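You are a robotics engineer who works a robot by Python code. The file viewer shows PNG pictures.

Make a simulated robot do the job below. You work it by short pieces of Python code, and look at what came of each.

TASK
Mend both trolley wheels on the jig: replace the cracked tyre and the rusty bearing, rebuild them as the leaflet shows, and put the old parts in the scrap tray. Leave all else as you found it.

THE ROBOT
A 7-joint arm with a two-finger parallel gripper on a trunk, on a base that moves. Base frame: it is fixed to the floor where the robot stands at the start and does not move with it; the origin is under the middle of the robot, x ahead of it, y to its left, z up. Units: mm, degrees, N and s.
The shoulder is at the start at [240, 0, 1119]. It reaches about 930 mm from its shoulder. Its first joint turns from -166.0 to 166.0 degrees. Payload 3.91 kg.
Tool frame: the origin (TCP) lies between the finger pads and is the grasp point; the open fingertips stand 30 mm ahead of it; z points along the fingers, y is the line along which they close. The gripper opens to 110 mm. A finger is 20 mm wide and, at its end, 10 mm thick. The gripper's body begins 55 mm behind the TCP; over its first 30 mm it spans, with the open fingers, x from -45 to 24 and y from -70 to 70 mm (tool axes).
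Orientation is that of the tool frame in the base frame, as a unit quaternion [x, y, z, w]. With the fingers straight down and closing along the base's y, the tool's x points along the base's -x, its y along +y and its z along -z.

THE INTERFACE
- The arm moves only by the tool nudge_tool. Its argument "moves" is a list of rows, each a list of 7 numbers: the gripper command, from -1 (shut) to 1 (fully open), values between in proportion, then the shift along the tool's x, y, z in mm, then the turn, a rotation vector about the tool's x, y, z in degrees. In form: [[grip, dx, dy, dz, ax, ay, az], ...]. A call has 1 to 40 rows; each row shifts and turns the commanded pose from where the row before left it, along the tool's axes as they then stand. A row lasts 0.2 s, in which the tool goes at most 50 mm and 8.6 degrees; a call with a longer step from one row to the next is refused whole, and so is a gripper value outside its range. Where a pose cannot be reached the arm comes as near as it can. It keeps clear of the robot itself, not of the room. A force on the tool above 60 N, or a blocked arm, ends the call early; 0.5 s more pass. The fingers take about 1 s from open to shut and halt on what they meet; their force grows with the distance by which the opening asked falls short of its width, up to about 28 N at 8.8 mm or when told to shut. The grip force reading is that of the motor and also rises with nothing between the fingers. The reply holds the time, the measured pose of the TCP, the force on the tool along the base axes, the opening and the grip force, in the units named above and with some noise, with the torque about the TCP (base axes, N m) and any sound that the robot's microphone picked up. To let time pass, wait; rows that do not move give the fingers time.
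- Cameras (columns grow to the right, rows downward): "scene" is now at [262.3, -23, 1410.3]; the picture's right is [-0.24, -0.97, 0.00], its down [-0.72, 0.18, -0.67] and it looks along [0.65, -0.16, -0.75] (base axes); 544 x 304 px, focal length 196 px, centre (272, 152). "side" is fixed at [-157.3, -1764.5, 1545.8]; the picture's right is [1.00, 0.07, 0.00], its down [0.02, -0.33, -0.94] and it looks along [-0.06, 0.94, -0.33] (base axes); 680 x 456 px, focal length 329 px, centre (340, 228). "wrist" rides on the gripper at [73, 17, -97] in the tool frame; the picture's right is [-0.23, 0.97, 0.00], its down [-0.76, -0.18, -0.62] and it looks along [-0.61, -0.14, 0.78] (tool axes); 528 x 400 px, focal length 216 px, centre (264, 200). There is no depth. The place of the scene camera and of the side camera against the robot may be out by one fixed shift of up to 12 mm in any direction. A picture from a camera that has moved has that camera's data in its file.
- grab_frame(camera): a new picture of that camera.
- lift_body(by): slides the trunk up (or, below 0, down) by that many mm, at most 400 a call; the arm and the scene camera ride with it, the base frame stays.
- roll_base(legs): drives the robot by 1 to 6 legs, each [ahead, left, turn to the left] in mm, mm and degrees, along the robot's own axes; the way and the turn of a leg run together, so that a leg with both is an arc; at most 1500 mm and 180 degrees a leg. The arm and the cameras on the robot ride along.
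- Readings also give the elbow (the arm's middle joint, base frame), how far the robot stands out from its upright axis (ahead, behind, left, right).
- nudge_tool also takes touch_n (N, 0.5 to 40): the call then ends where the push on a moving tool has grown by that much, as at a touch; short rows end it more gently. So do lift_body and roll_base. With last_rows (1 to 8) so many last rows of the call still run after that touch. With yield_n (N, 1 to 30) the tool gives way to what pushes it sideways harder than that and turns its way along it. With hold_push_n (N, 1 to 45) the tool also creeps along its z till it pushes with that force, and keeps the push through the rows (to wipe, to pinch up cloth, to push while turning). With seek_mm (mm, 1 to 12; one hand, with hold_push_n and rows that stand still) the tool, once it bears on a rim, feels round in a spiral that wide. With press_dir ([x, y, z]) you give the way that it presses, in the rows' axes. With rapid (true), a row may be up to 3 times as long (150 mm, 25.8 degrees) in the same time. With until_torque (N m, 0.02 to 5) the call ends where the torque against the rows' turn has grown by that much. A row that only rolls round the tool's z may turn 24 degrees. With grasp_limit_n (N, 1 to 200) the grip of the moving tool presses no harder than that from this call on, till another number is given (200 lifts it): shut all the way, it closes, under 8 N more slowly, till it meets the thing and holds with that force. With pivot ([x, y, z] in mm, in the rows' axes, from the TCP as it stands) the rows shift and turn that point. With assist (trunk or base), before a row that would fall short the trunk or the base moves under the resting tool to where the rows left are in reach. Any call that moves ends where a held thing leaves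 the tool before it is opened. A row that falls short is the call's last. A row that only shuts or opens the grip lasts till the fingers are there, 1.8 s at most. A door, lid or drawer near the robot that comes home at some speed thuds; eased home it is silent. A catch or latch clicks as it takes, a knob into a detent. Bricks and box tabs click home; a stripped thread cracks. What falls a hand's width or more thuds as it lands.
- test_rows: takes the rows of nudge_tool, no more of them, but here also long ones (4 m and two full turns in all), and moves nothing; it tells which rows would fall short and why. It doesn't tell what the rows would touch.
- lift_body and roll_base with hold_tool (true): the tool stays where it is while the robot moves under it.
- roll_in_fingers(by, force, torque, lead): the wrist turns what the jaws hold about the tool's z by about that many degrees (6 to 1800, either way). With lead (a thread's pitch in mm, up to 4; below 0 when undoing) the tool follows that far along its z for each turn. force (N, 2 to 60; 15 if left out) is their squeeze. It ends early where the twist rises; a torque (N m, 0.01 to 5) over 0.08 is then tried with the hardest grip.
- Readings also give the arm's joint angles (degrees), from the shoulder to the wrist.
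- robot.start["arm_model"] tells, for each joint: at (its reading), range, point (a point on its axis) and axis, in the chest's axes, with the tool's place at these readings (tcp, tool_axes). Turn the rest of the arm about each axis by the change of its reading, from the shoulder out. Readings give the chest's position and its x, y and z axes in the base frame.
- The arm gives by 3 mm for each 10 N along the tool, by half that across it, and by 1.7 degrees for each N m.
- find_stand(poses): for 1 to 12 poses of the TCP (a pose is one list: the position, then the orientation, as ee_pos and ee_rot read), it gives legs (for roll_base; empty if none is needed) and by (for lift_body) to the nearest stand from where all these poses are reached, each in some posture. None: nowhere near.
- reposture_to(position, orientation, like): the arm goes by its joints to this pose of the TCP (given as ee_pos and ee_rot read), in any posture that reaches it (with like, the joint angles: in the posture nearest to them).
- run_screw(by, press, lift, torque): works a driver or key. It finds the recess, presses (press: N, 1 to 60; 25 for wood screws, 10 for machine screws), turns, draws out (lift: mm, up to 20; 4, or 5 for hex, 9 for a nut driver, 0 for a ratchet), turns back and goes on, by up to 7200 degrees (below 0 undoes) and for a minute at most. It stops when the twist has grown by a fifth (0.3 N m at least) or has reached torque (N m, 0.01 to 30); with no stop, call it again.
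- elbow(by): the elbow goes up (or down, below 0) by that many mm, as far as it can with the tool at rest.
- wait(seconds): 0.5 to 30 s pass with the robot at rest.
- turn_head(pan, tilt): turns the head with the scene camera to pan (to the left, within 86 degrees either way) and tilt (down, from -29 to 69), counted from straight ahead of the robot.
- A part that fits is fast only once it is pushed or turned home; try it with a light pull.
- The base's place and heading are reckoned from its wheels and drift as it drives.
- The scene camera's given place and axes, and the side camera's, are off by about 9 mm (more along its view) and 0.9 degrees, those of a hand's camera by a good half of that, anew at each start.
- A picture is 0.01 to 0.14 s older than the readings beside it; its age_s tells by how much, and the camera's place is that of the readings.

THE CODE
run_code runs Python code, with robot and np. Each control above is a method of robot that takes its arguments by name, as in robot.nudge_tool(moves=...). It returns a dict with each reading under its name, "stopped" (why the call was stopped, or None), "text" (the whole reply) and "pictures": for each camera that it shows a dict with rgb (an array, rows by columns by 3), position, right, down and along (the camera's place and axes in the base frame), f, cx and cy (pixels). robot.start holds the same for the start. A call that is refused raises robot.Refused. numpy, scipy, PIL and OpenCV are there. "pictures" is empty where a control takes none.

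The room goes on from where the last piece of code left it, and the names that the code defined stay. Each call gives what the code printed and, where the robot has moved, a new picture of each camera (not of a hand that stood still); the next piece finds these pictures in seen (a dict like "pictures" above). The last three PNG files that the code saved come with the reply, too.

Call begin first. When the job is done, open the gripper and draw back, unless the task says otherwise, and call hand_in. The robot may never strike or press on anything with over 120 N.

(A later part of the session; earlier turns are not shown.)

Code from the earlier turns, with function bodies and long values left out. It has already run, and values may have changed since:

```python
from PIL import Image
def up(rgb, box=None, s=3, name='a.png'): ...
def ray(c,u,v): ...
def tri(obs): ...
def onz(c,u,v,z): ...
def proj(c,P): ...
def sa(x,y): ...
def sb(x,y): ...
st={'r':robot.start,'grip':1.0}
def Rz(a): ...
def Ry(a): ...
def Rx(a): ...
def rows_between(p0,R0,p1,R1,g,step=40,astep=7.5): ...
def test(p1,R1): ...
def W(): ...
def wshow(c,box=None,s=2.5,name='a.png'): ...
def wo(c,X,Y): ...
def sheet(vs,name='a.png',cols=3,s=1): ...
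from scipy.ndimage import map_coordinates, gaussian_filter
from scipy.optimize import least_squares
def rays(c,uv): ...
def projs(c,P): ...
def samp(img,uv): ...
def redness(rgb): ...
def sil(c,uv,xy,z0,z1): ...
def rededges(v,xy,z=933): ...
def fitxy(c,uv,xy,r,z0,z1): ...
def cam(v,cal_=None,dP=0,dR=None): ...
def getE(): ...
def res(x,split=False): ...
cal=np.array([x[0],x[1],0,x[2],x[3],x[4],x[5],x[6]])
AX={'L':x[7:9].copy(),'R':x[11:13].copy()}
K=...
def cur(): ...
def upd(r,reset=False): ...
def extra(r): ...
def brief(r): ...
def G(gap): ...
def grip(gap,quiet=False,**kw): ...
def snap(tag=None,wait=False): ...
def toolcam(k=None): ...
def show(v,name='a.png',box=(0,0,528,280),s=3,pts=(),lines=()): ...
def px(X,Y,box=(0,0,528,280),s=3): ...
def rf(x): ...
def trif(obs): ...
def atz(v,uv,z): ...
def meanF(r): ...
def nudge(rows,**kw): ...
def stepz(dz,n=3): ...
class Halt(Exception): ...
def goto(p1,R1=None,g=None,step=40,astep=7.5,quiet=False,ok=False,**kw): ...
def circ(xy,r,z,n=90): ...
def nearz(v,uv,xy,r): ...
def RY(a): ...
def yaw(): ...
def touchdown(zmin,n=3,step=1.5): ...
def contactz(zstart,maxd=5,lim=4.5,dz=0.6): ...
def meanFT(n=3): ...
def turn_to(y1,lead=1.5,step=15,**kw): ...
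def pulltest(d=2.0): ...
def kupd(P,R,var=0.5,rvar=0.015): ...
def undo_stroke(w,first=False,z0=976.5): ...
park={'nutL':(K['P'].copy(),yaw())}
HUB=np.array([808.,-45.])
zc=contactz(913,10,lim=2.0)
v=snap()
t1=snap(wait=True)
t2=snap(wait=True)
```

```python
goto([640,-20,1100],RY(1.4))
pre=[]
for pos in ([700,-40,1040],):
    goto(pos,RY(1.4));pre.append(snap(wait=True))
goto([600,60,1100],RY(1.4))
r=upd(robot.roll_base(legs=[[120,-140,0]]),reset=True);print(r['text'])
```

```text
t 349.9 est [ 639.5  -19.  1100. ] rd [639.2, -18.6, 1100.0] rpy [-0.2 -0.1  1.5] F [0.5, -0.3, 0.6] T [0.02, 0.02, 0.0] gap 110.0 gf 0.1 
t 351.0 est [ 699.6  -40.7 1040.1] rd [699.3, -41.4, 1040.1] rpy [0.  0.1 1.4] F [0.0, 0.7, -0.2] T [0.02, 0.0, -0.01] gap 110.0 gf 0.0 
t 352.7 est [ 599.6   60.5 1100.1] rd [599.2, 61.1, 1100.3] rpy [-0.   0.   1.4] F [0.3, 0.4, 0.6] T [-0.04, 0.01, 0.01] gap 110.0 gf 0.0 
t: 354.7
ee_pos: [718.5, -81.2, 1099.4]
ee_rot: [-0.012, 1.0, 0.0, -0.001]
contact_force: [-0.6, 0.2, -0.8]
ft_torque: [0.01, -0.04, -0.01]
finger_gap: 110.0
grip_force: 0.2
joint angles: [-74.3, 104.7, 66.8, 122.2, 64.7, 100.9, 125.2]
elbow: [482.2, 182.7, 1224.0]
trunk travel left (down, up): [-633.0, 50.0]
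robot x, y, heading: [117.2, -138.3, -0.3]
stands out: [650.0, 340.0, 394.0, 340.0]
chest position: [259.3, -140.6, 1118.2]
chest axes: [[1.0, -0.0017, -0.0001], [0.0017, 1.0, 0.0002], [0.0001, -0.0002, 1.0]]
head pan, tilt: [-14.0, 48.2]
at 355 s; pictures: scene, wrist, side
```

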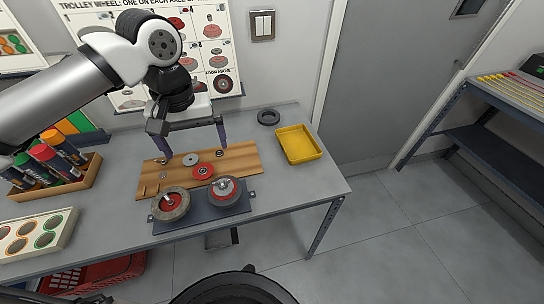

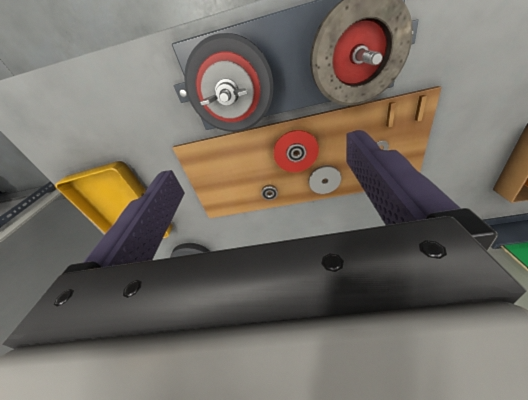

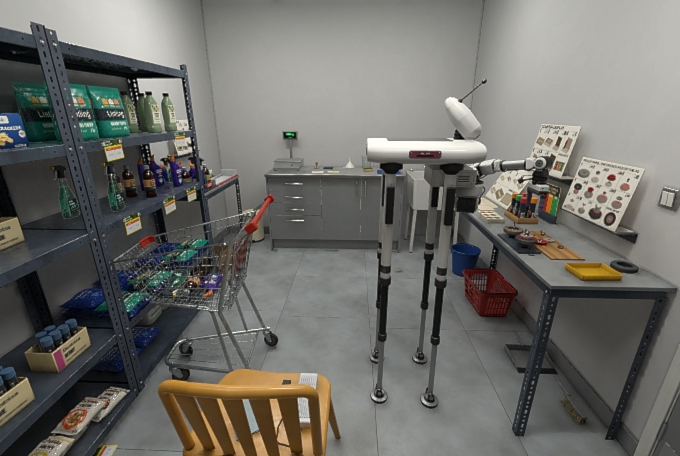

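```python
def outline(c,xy,r,z0,z1,n=72):
    "silhouette points of an upright cylinder (3D) as seen from camera c"
    a=np.linspace(0,2*np.pi,n,endpoint=False);u=np.stack([np.cos(a),np.sin(a)],1)
    P=np.array(xy)+r*u;near=((c['position'][:2]-P)*u).sum(1)>0
    return P,u,np.where(near,z0,z1)
def edges(v,xy,r,z0,z1,w=2.0,c=None,thr=6,n=72,sign=0,arc=None):
    c=c or cam(v);a=gaussian_filter(np.asarray(v['rgb']).astype(float),(0.5,0.5,0))
    P,u,z=outline(c,xy,r,z0,z1,n);t=np.arange(-w,w+.01,0.1);out=[]
    for i in range(n):
        if arc is not None and not arc(u[i]):continue
        Q=np.c_[P[i]+t[:,None]*u[i],z[i]+0*t];uv=projs(c,Q)
        if uv[:,0].min()<2 or uv[:,0].max()>526 or uv[:,1].min()<2 or uv[:,1].max()>232:continue
        d=(uv[-1]-uv[0]);d/=np.linalg.norm(d)
        A=np.stack([samp(a[...,k],uv+.6*d) for k in range(3)],1);B_=np.stack([samp(a[...,k],uv-.6*d) for k in range(3)],1)
        pur=lambda q:(q[2]>q[1]+9)and(q[0]>q[1]+1)and q[0]<q[2]+6
        if pur(A[-1]) or pur(B_[0]) or pur(A[len(A)//2]):continue
        g=np.linalg.norm(A-B_,axis=1) if sign==0 else np.maximum(sign*(A-B_).sum(1)/1.732,0)
        m=g.argmax()
        if g[m]<thr or m in(0,len(t)-1):continue
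        wgt=np.maximum(g-0.75*g[m],0)*(abs(t-t[m])<1.2);out.append((uv*wgt[:,None]).sum(0)/wgt.sum())
    return np.array(out)
def fitc(v,xy,r,z0,z1=None,w=2.0,c=None,freer=True,**kw):
    z1=z0 if z1 is None else z1;c=c or cam(v);xy=np.array(xy,float);r0=r
    for it,ww in enumerate((w,max(w*.6,1.0),1.0)):
        uv=edges(v,xy,r,z0,z1,ww,c,**kw)
        if len(uv)<8:return np.r_[xy,r,9,len(uv)]
        s=least_squares(lambda x:np.r_[sil(c,uv,x[:2],z0,z1)-x[2],(x[2]-r0)*(0.1 if freer else 0)] if freer else sil(c,uv,x[:2],z0,z1)-r0,[*xy,r],loss='cauchy',f_scale=.2)
        xy=s.x[:2];r=s.x[2] if freer else r0
    return np.r_[xy,r,np.median(abs(s.fun)),len(uv)].round(2)
def ov(v,name,cs,box=(170,70,370,230),s=6,c=None):
    return show(v,name,box,s,lines=[projs(c or cam(v),circ(xy,r,z,max(16,int(r*1.6)))) for xy,r,z in cs])
print('before',fitc(pre[0],AX['R'],35,928,930.4),fitc(pre[0],AX['L'],50,908,923))
goto([700,-40,1040],RY(1.4));v=snap(wait=True)
print('after',fitc(v,AX['R'],35,928,930.4,w=6),fitc(v,AX['L'],50,908,923,w=6))
ov(v,'a.png',[(AX['R'],35,930),(AX['L'],50,923),(AX['L'],4,964.5),(AX['R'],4,964.5)],(100,10,420,200),4.5)
```

```text
before [ 695.03 -112.96   35.28    0.21   44.  ] [691.58  31.81  50.33   0.08  47.  ]
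t 355.6 est [ 698.8  -40.1 1039.7] rd [697.9, -40.1, 1039.4] rpy [-0.1  0.1  1.4] F [-0.1, -0.6, -0.2] T [0.02, -0.01, 0.01] gap 110.0 gf 0.1 
after [ 694.83 -112.61   34.4     0.21   51.  ] [689.74  33.27  48.72   0.21  58.  ]
at 356 s; pictures: scene, wrist, side, a.png
```

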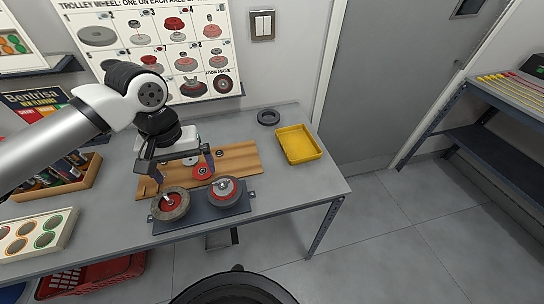

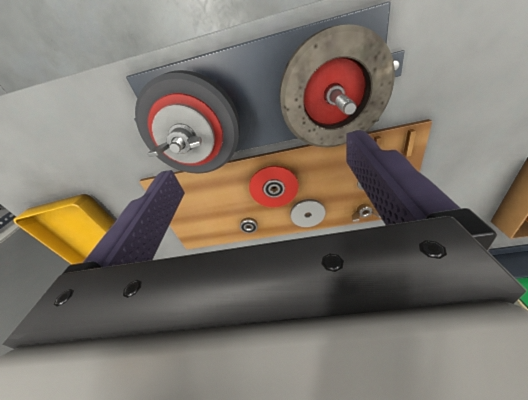

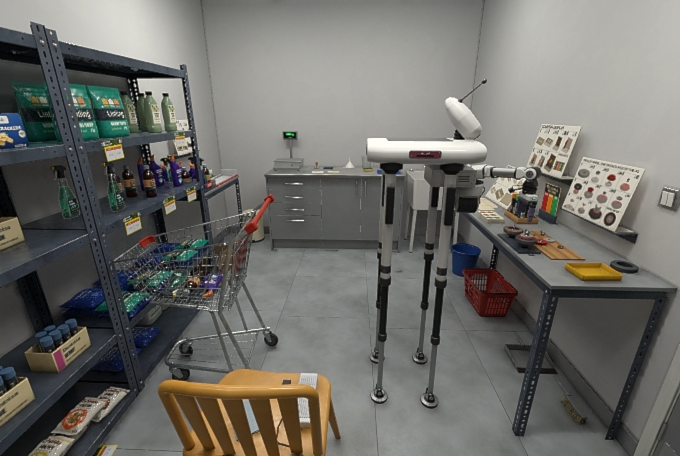

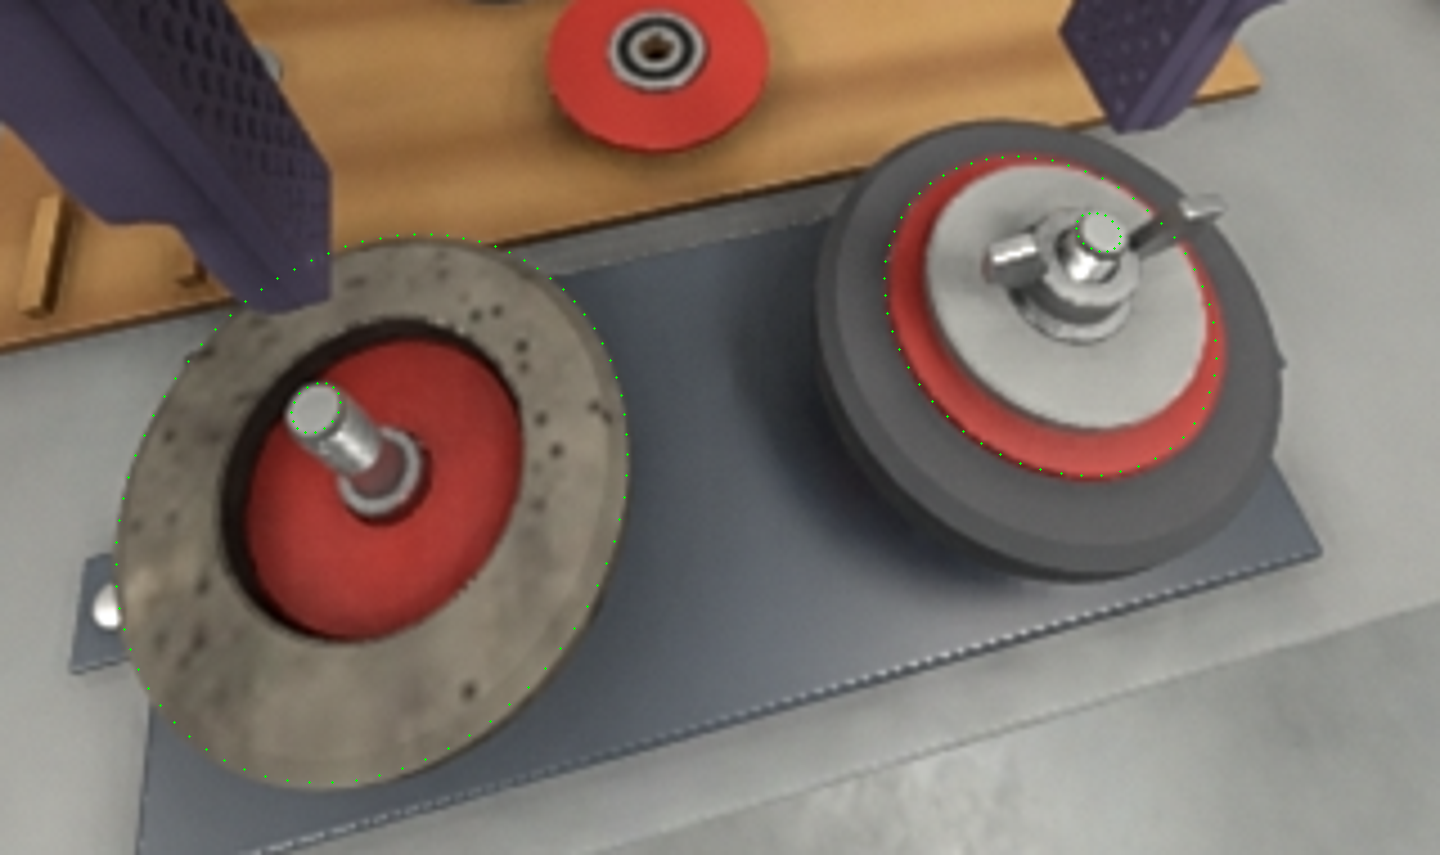

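```python
av=[]
for w,y in (('R',1.4),('R',181.4),('L',181.4),('L',1.4)):
    goto([*AX[w],1010],RY(y),quiet=True);v=snap(wait=True);av.append(v)
    print(w,y,K['P'].round(1),v['Pt'].round(1),'axle',fitc(v,AX[w],4.5,963.5,964.5,w=1.5,n=36),'tyre',fitc(v,AX[w],50,908,923,w=2), 'flange' if w=='R' else 'hole',fitc(v,AX[w],35,927.5,930.4) if w=='R' else fitc(v,AX[w],29.5,926.4))
Image.fromarray(np.vstack([np.hstack([ov(v,None,[(AX[w],50,923),(AX[w],4.2,964.5)],(190,50,330,190),5) for v,w in zip(av[i:i+2],'RRLL'[i:i+2])]) for i in (0,2)])).save('a.png')
```

```text
R 1.4 [ 695.2 -111.5 1010.7] [ 695.2 -111.5 1010.7] axle [ 694.55 -112.75    3.92    0.06   35.  ] tyre [ 693.7  -112.54   50.3     0.09   58.  ] flange [ 694.58 -112.79   35.36    0.16   71.  ]
  (tracker reset, off by [ 0.1 -1.3  1.1] [ -0.3  -0.  119.8] )
t 359.7 est [ 694.6 -113.2 1011.1] rd [694.6, -113.2, 1011.1] rpy [  0.1  -0.2 -58.8] F [-0.3, -0.1, 0.3] T [-0.01, -0.03, -0.02] gap 110.0 gf 0.0 out of reach, approached as far as the arm can: row 9 (row 9: joint 6, 7 at its end (1 is at the shoulder); short by 1.0 mm and 7.0 degrees)
Traceback (most recent call last):
  File "code35", line 4, in <module>
    goto([*AX[w],1010],RY(y),quiet=True);v=snap(wait=True);av.append(v)
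    ~~~~^^^^^^^^^^^^^^^^^^^^^^^^^^^^^^^^
  File "code18", line 12, in goto
    if not ok and ('out of reach' in r['text'] or (r['stopped'] and 'touch_n' not in kw and 'until_torque' not in kw)):raise Halt(extra(r))
                                                                                                                       ^^^^^^^^^^^^^^^^^^^^
Halt: out of reach, approached as far as the arm can: row 9 (row 9: joint 6, 7 at its end (1 is at the shoulder); short by 1.0 mm and 7.0 degrees)
at 360 s; pictures: scene, wrist, side
```

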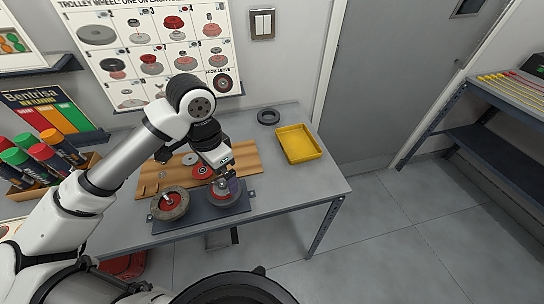

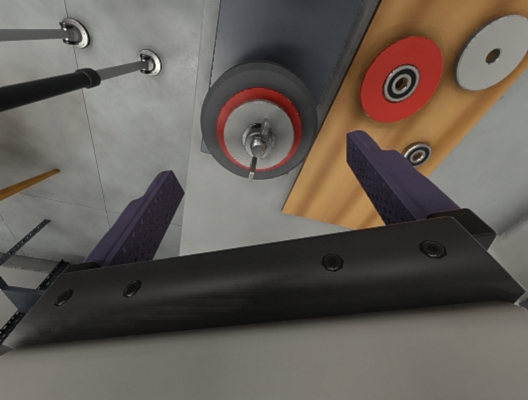

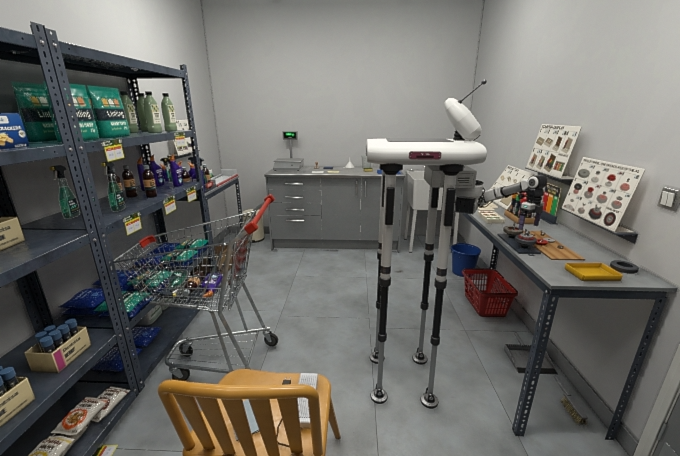

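```python
goto([*AX['R'],1010],RY(1.4),quiet=True)
av=[]
for w,y in (('R',1.4),('R',91.4),('R',181.4),('L',181.4),('L',91.4),('L',1.4)):
    goto([*AX[w],1010],RY(y),quiet=True);v=snap(wait=True);av.append(v)
    print(w,y,K['P'].round(1),'axle',fitc(v,AX[w],4,964.5,w=1.5,n=36),'tyre',fitc(v,AX[w],50,908,923,w=2), 'flange' if w=='R' else 'hole',fitc(v,AX[w],35,927.5,930.4) if w=='R' else fitc(v,AX[w],29.5,926.4))
Image.fromarray(np.vstack([np.hstack([ov(v,None,[(AX[w],50,923),(AX[w],4,964.5)],(190,50,330,190),3.8) for v,w in zip(av[i:i+3],'RRRLLL'[i:i+3])]) for i in (0,3)])).save('a.png')
```

```text
R 1.4 [ 694.7 -111.8 1009.9] axle [ 695.15 -112.56    4.06    0.05   36.  ] tyre [ 694.5  -112.59   50.41    0.08   62.  ] flange [ 695.39 -112.79   35.48    0.13   66.  ]
R 91.4 [ 694.5 -111.4 1009.7] axle [ 693.99 -110.61    3.93    0.06   31.  ] tyre [ 693.97 -110.97   50.52    0.18   55.  ] flange [ 695.32 -111.41   34.11    0.19   45.  ]
R 181.4 [ 694.6 -111.1 1009.9] axle [ 692.65 -111.87    4.23    0.16   33.  ] tyre [ 693.3  -111.58   50.33    0.06   60.  ] flange [ 693.82 -110.48   34.12    0.23   49.  ]
L 181.4 [ 690.9   31.1 1009.7] axle [689.85  31.88   4.17   0.06  36.  ] tyre [690.6   31.58  50.28   0.09  63.  ] hole [690.8   31.55  29.66   0.15  72.  ]
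L 91.4 [ 690.8   31.7 1010. ] axle [691.12  33.5    4.22   0.04  36.  ] tyre [691.03  32.73  50.26   0.09  53.  ] hole [690.89  32.56  29.58   0.14  71.  ]
L 1.4 [ 691.1   31.6 1009.5] axle [691.53  32.45   4.91   0.13  33.  ] tyre [691.91  32.31  50.24   0.08  53.  ] hole [691.55  32.42  29.64   0.11  69.  ]
at 378 s; pictures: scene, wrist, side, a.png
```

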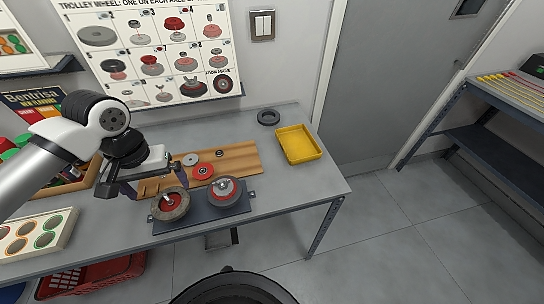

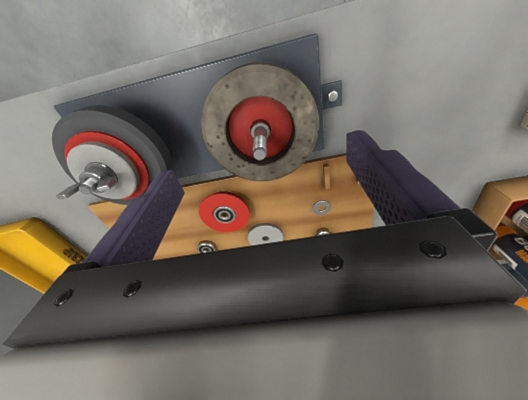

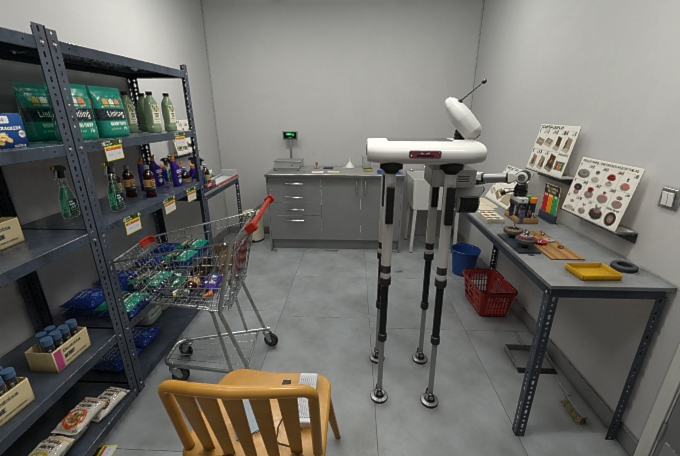

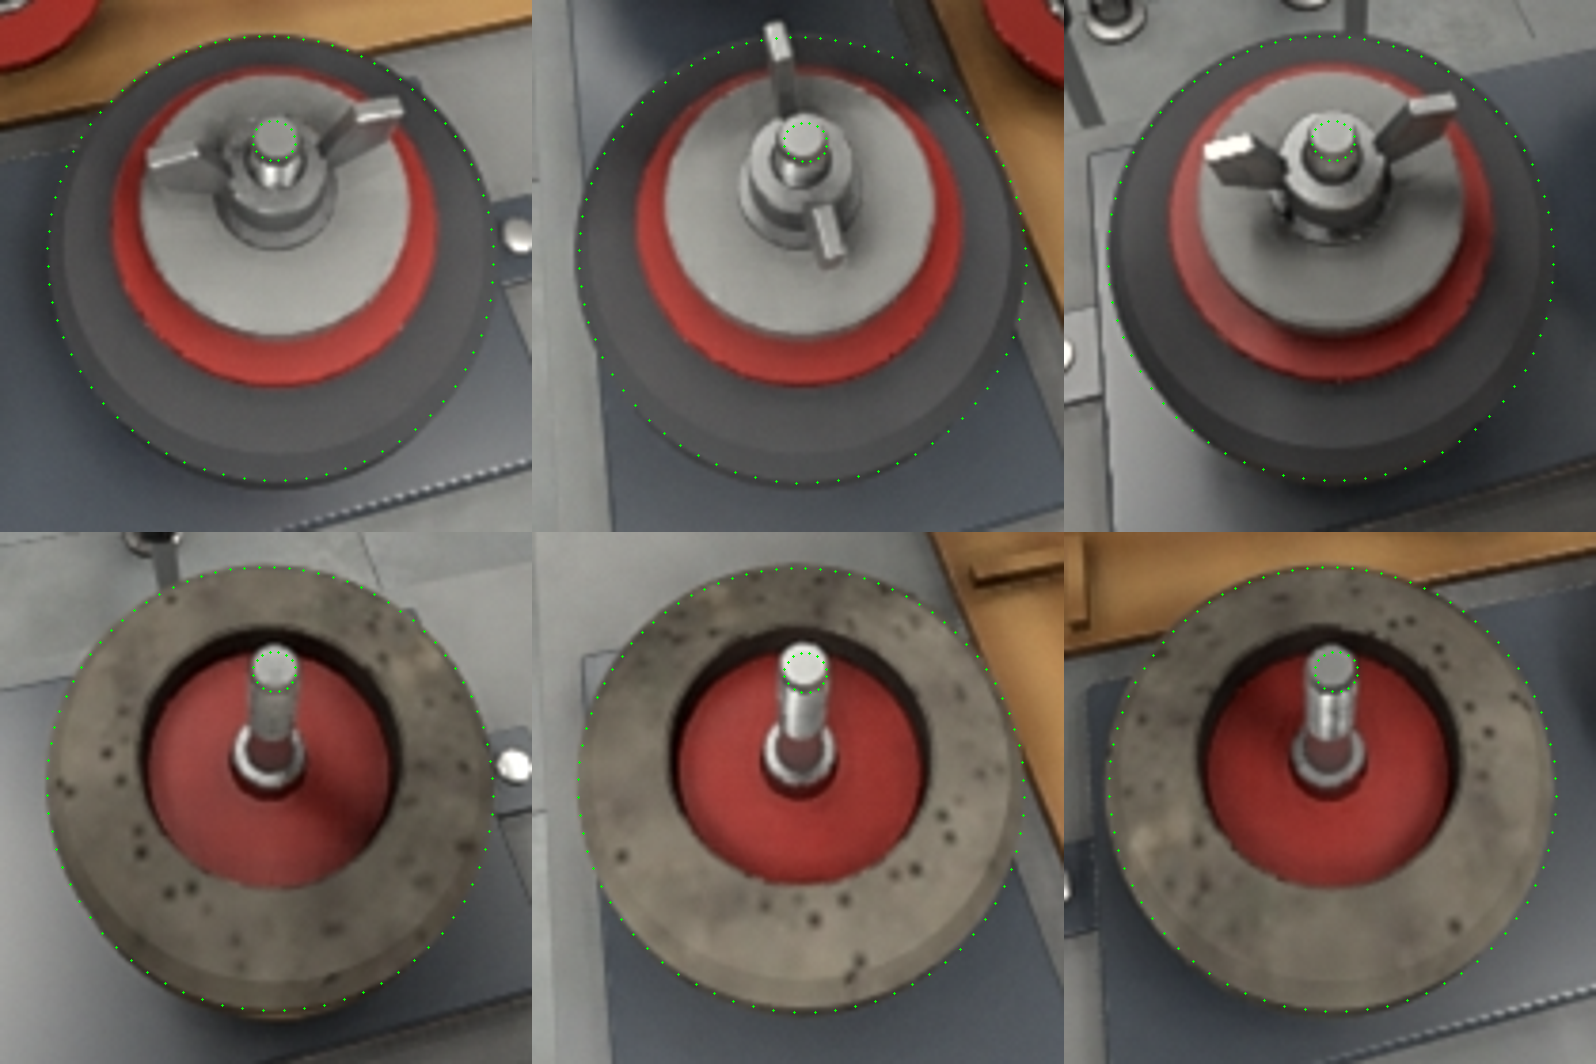

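```python
cal[0]+=0.55
AX={'L':np.array([690.9,32.2]),'R':np.array([693.95,-112.1])};ZA=965.3
goto([*AX['L'],1010],RY(94.3),g=1)
goto([*AX['L'],965],step=15)
r=goto([*AX['L'],943],step=4,touch_n=4);assert not r['stopped']
K['freeze']=True;grip(0)
v=snap();park['tyre_on']=v
for i in range(3):print(stepz(3),st['r']['finger_gap'])
goto(K['P']+[0,0,60],step=4);K['freeze']=False
goto(K['P']+[0,0,30],step=10)
v=snap();show(v,'a.png')
TRAY=np.array([861.5,-388.]);tu=np.array([np.cos(np.radians(4.3)),np.sin(np.radians(4.3))]);tw=np.array([-tu[1],tu[0]])
goto([*(TRAY+9*tu),1045],step=25)
goto([*(TRAY+9*tu),960],step=20)
v=snap(wait=True)
rect=lambda a,b,z:np.array([[*(TRAY+tu*a*i+tw*b*j),z] for i,j in [(t,s) for t in np.linspace(-1,1,25) for s in (-1,1)]+[(s,t) for t in np.linspace(-1,1,20) for s in (-1,1)]])
show(v,'b.png',lines=[projs(cam(v),rect(85,60,887)),projs(cam(v),circ(K['P'][:2],50,866))])
```

```text
t 381.2 est [ 691.4   31.7 1010.1] rd [692.1, 31.0, 1010.2] rpy [ 0.2 -0.1 94.3] F [-0.6, 0.2, -1.0] T [0.0, -0.01, 0.01] gap 110.0 gf 0.1 
t 382.4 est [691.   32.2 964.5] rd [691.2, 32.3, 963.6] rpy [ 0.2 -0.1 94.3] F [-1.2, -0.9, 0.6] T [0.03, 0.01, 0.05] gap 110.0 gf 0.0 
t 384.0 est [690.6  32.3 942.7] rd [690.1, 32.5, 941.9] rpy [ 0.2 -0.1 94.3] F [0.6, 0.3, 0.0] T [-0.01, 0.03, -0.02] gap 110.0 gf 0.0 
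t 385.2 est [690.6  32.3 942.7] rd [690.1, 32.4, 942.3] rpy [ 0.2 -0.1 94.3] F [-0.6, -0.5, -0.7] T [-0.01, 0.01, -0.01] gap 99.1 gf 28.0 mean force: [0.2, 0.2, -0.2]
[-0.08  0.07 -1.19] 99.1
[-0.03 -0.01 -1.36] 99.1
[-0.01 -0.13 -1.09] 99.1
t 391.4 est [ 690.6   32.3 1011.7] rd [690.3, 31.5, 1010.7] rpy [ 0.2 -0.1 94.3] F [-0.4, 0.0, -2.8] T [-0.01, 0.01, 0.0] gap 99.1 gf 27.7 
t 392.5 est [ 690.7   32.1 1041.7] rd [690.7, 31.8, 1041.7] rpy [ 0.2 -0.1 94.3] F [-0.3, 0.9, -1.0] T [0.01, 0.02, 0.0] gap 99.1 gf 27.8 
t 396.8 est [ 870.6 -387.8 1044.5] rd [870.7, -388.0, 1044.3] rpy [ 0.  -0.1 94.3] F [0.1, -0.4, -1.1] T [-0.01, -0.01, 0.01] gap 99.1 gf 28.7 
t 398.1 est [ 870.4 -386.5  959.5] rd [870.3, -385.7, 959.0] rpy [-0.  -0.1 94.3] F [0.3, -0.5, -0.6] T [0.01, -0.02, -0.03] gap 99.1 gf 27.6
at 399 s; pictures: scene, wrist, side, a.png, b.png
```

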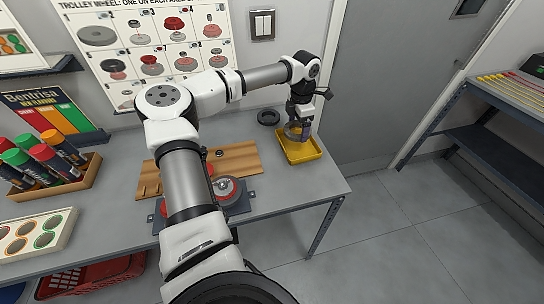

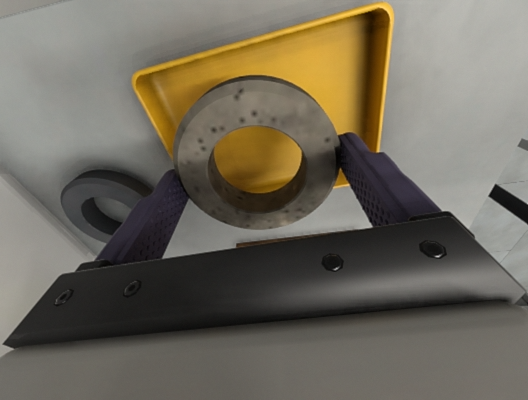

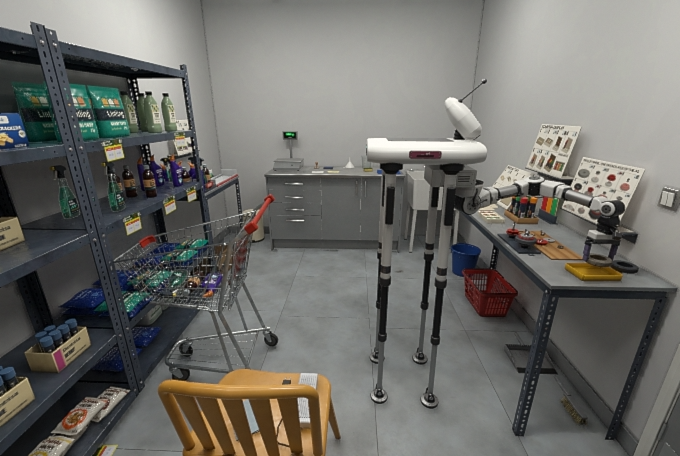

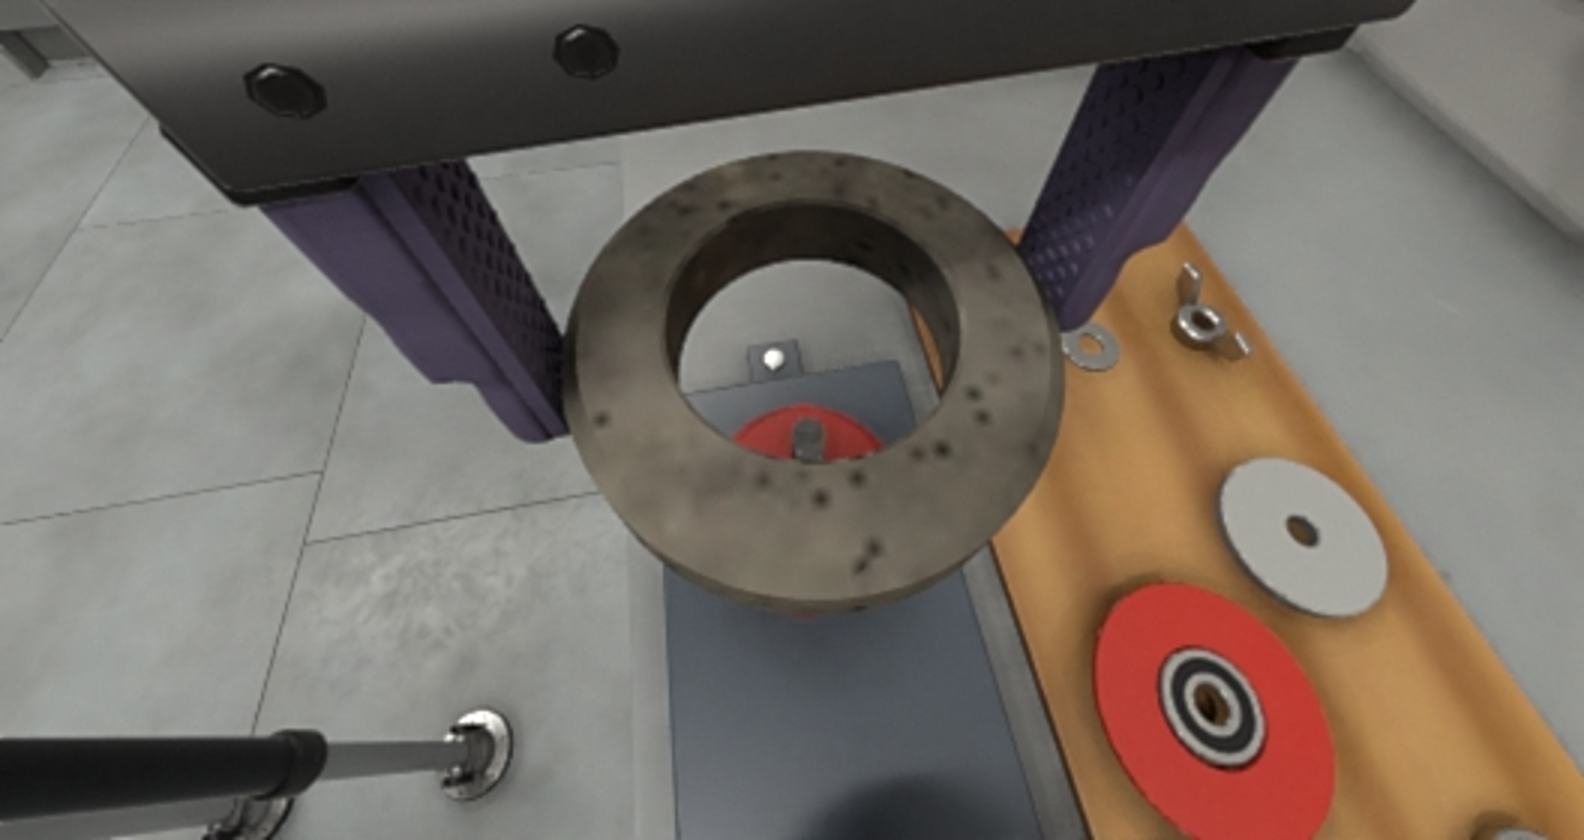

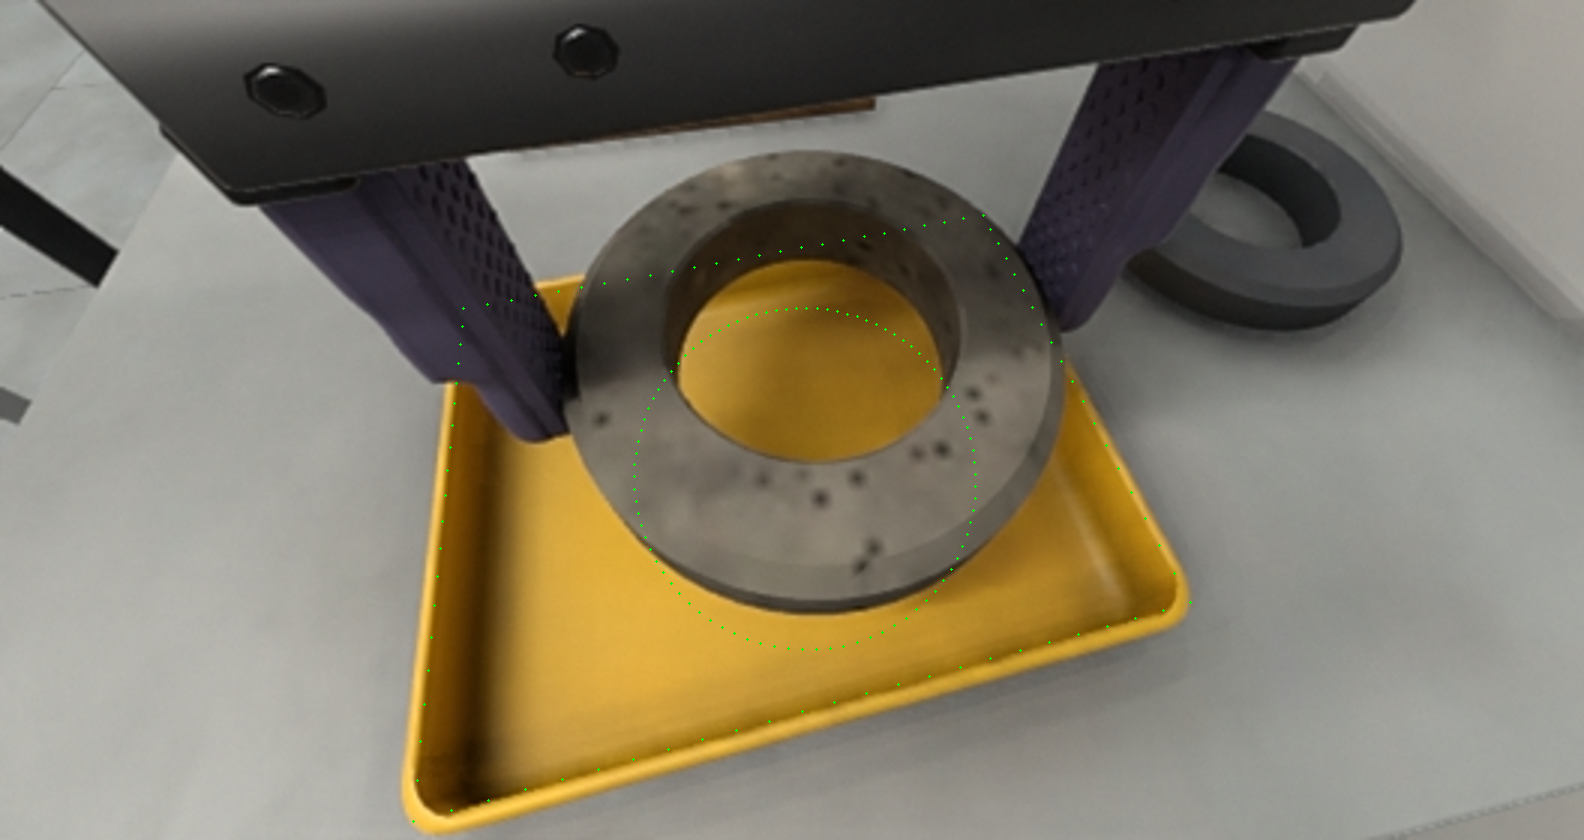

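```python
goto([*(TRAY+9*tu),930],step=10)
r=touchdown(896,3,2);print(K['P'],r['stopped'])
grip(108)
goto(K['P']+[0,0,50],step=8)
v=snap();show(v,'a.png')
goto([*K['P'][:2],1000]);TY=np.array([1019.7,-318.8])
goto([900,-330,1000],RY(1.4),g=1)
test([*TY,960],RY(1.4))
v=snap(wait=True);print(fitc(v,TY,50,866,882,w=5));ov(v,'b.png',[(TY,50,882),(TY,29.5,885)],(0,0,528,280),3)
```

```text
t 399.8 est [ 870.3 -387.3  930.1] rd [869.7, -387.4, 930.5] rpy [-0.  -0.1 94.3] F [0.2, 0.5, -1.3] T [0.0, 0.02, 0.02] gap 99.1 gf 28.2 
t 403.6 est [ 870.3 -387.3  903.6] rd [870.8, -387.8, 903.6] rpy [-0.  -0.1 94.3] F [0.6, 0.0, 0.0] T [0.01, 0.08, 0.01] gap 99.1 gf 28.0 stopped in row 17: the force on the tool changed by as much as was asked; the commanded pose now lies on the row's line, as far along as the tool got
[ 870.26539501 -387.34540051  903.6       ] stopped in row 17: the force on the tool changed by as much as was asked; the commanded pose now lies on the row's line, as far along as the tool got
t 404.4 est [ 869.7 -387.4  903.5] rd [868.6, -387.4, 903.3] rpy [-0.  -0.1 94.3] F [-0.4, 0.6, 0.6] T [0.01, 0.02, -0.01] gap 108.4 gf 0.1 mean force: [0.07, -0.31, 0.18]
t 406.2 est [ 869.3 -388.   953.7] rd [868.6, -389.1, 954.2] rpy [-0.  -0.1 94.3] F [0.5, -0.4, 0.5] T [0.0, -0.02, -0.06] gap 108.4 gf 0.0 
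t 407.2 est [ 869.2 -387.6 1000. ] rd [869.4, -387.2, 1000.1] rpy [ 0.  -0.1 94.3] F [0.4, 0.6, -0.2] T [-0.01, 0.01, 0.0] gap 108.4 gf 0.0 
t 410.2 est [ 900.5 -329.8  999.6] rd [901.0, -329.6, 999.1] rpy [ 0.1 -0.1  1.2] F [-0.1, -0.7, 0.2] T [0.03, -0.03, 0.02] gap 108.4 gf 0.1 
every row is in reach
[1022.77 -319.4    46.18    0.11   10.  ]
at 411 s; pictures: scene, wrist, side, a.png, b.png
```

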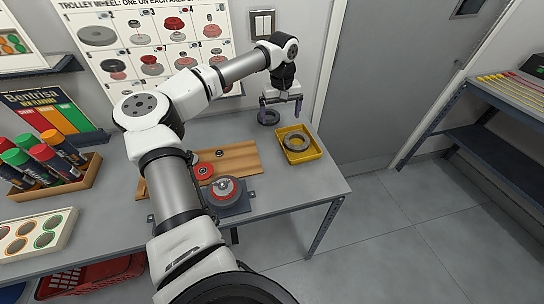

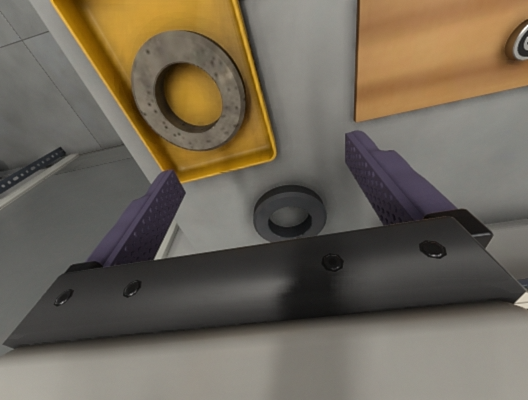

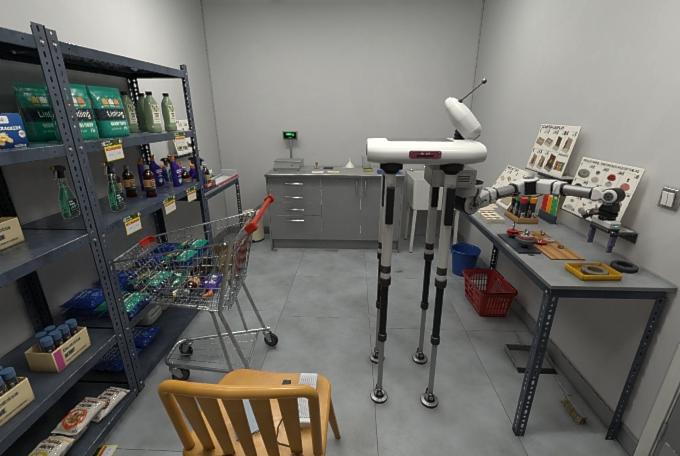

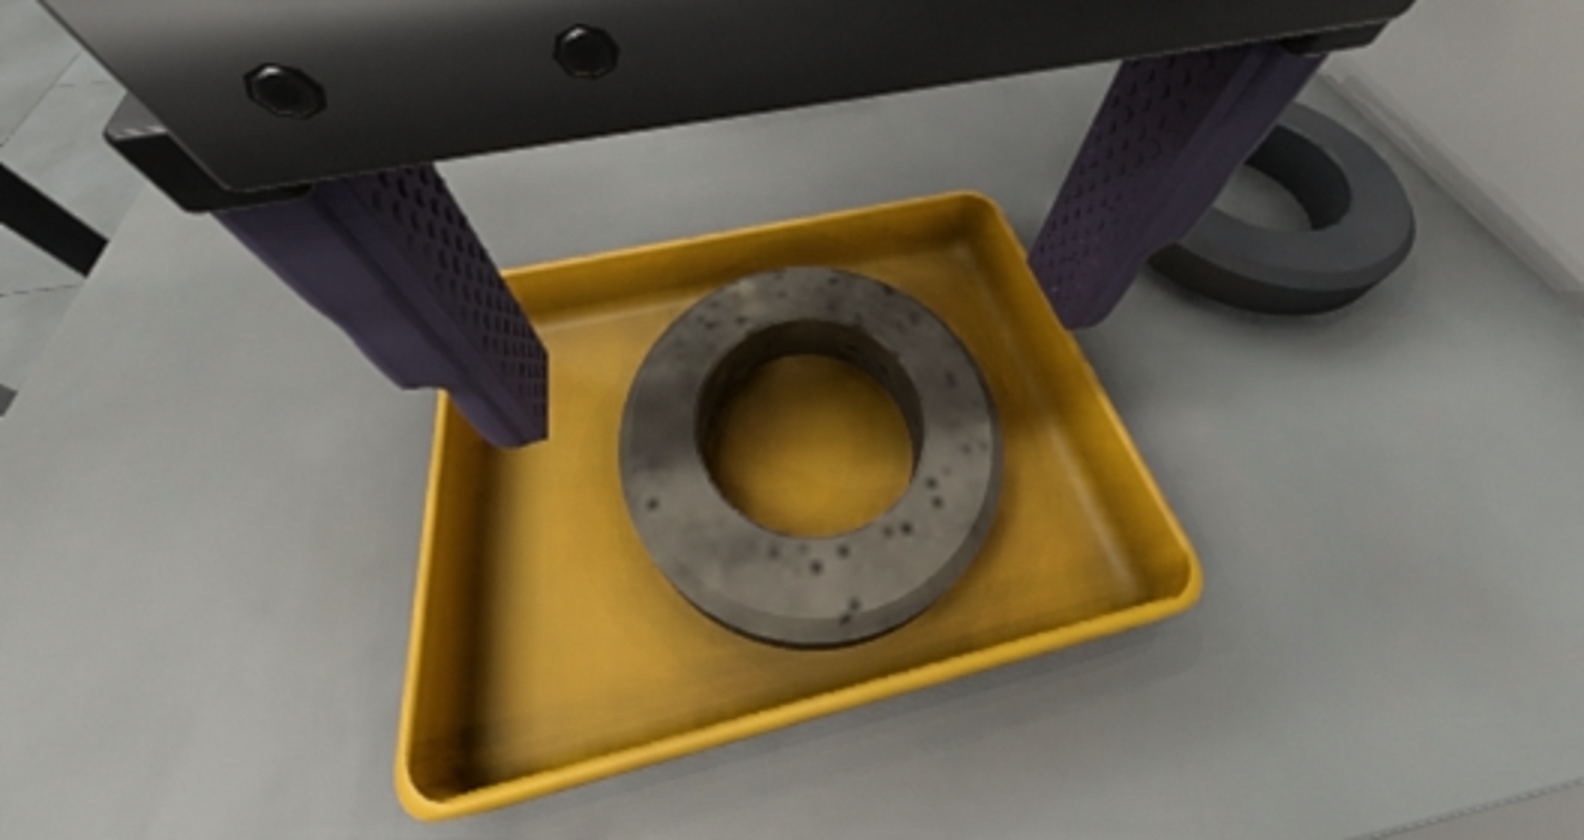

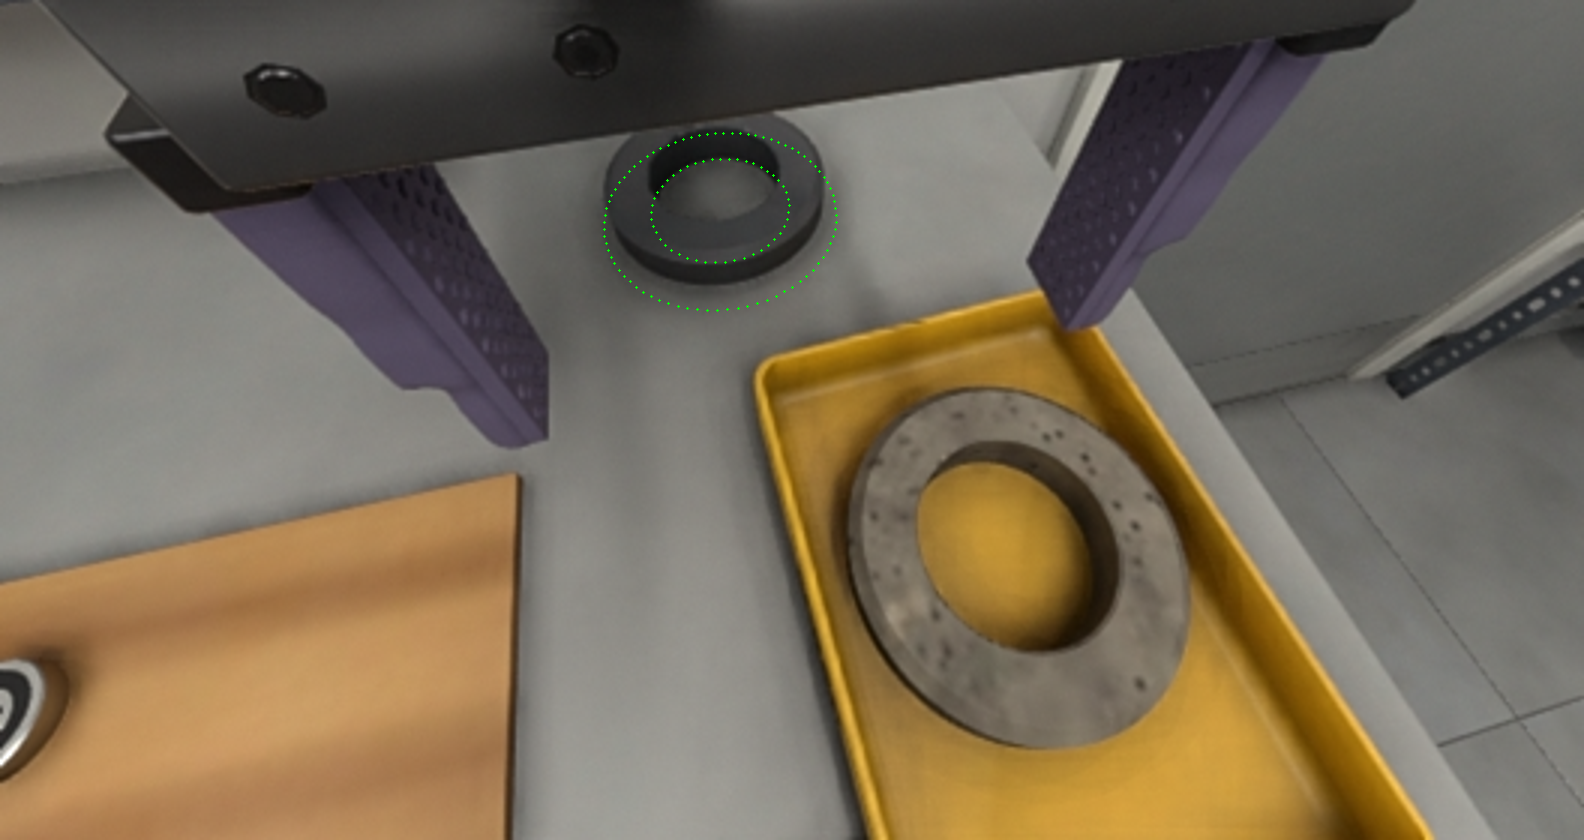

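```python
v0=v
goto([930,-320,1000],Ry(-25)*RY(1.4));va=snap(wait=True);show(va,'a.png')
goto([930,-320,1150],Ry(-50)*RY(1.4));vb=snap(wait=True);show(vb,'b.png')
goto([930,-220,1100],Ry(-50)*RY(1.4));vc=snap(wait=True);show(vc,'c.png')
```

```text
t 411.8 est [ 929.7 -320.  1000.4] rd [929.0, -320.0, 1001.1] rpy [ -0.6 -24.9   1.5] F [0.4, 0.1, 0.3] T [0.02, 0.02, 0.02] gap 108.4 gf 0.0 
t 414.2 est [ 930.2 -320.4 1150.3] rd [930.5, -320.9, 1150.6] rpy [ -1.6 -50.1   2.1] F [0.8, -0.2, -0.1] T [0.01, 0.02, 0.0] gap 108.4 gf 0.1 
t 416.4 est [ 930.7 -220.  1099.6] rd [931.6, -220.0, 1099.0] rpy [ -1.6 -50.    2.1] F [1.2, 0.2, 0.6] T [-0.02, -0.02, -0.02] gap 108.4 gf 0.1
at 417 s; pictures: scene, wrist, side, a.png, b.png, c.png
```

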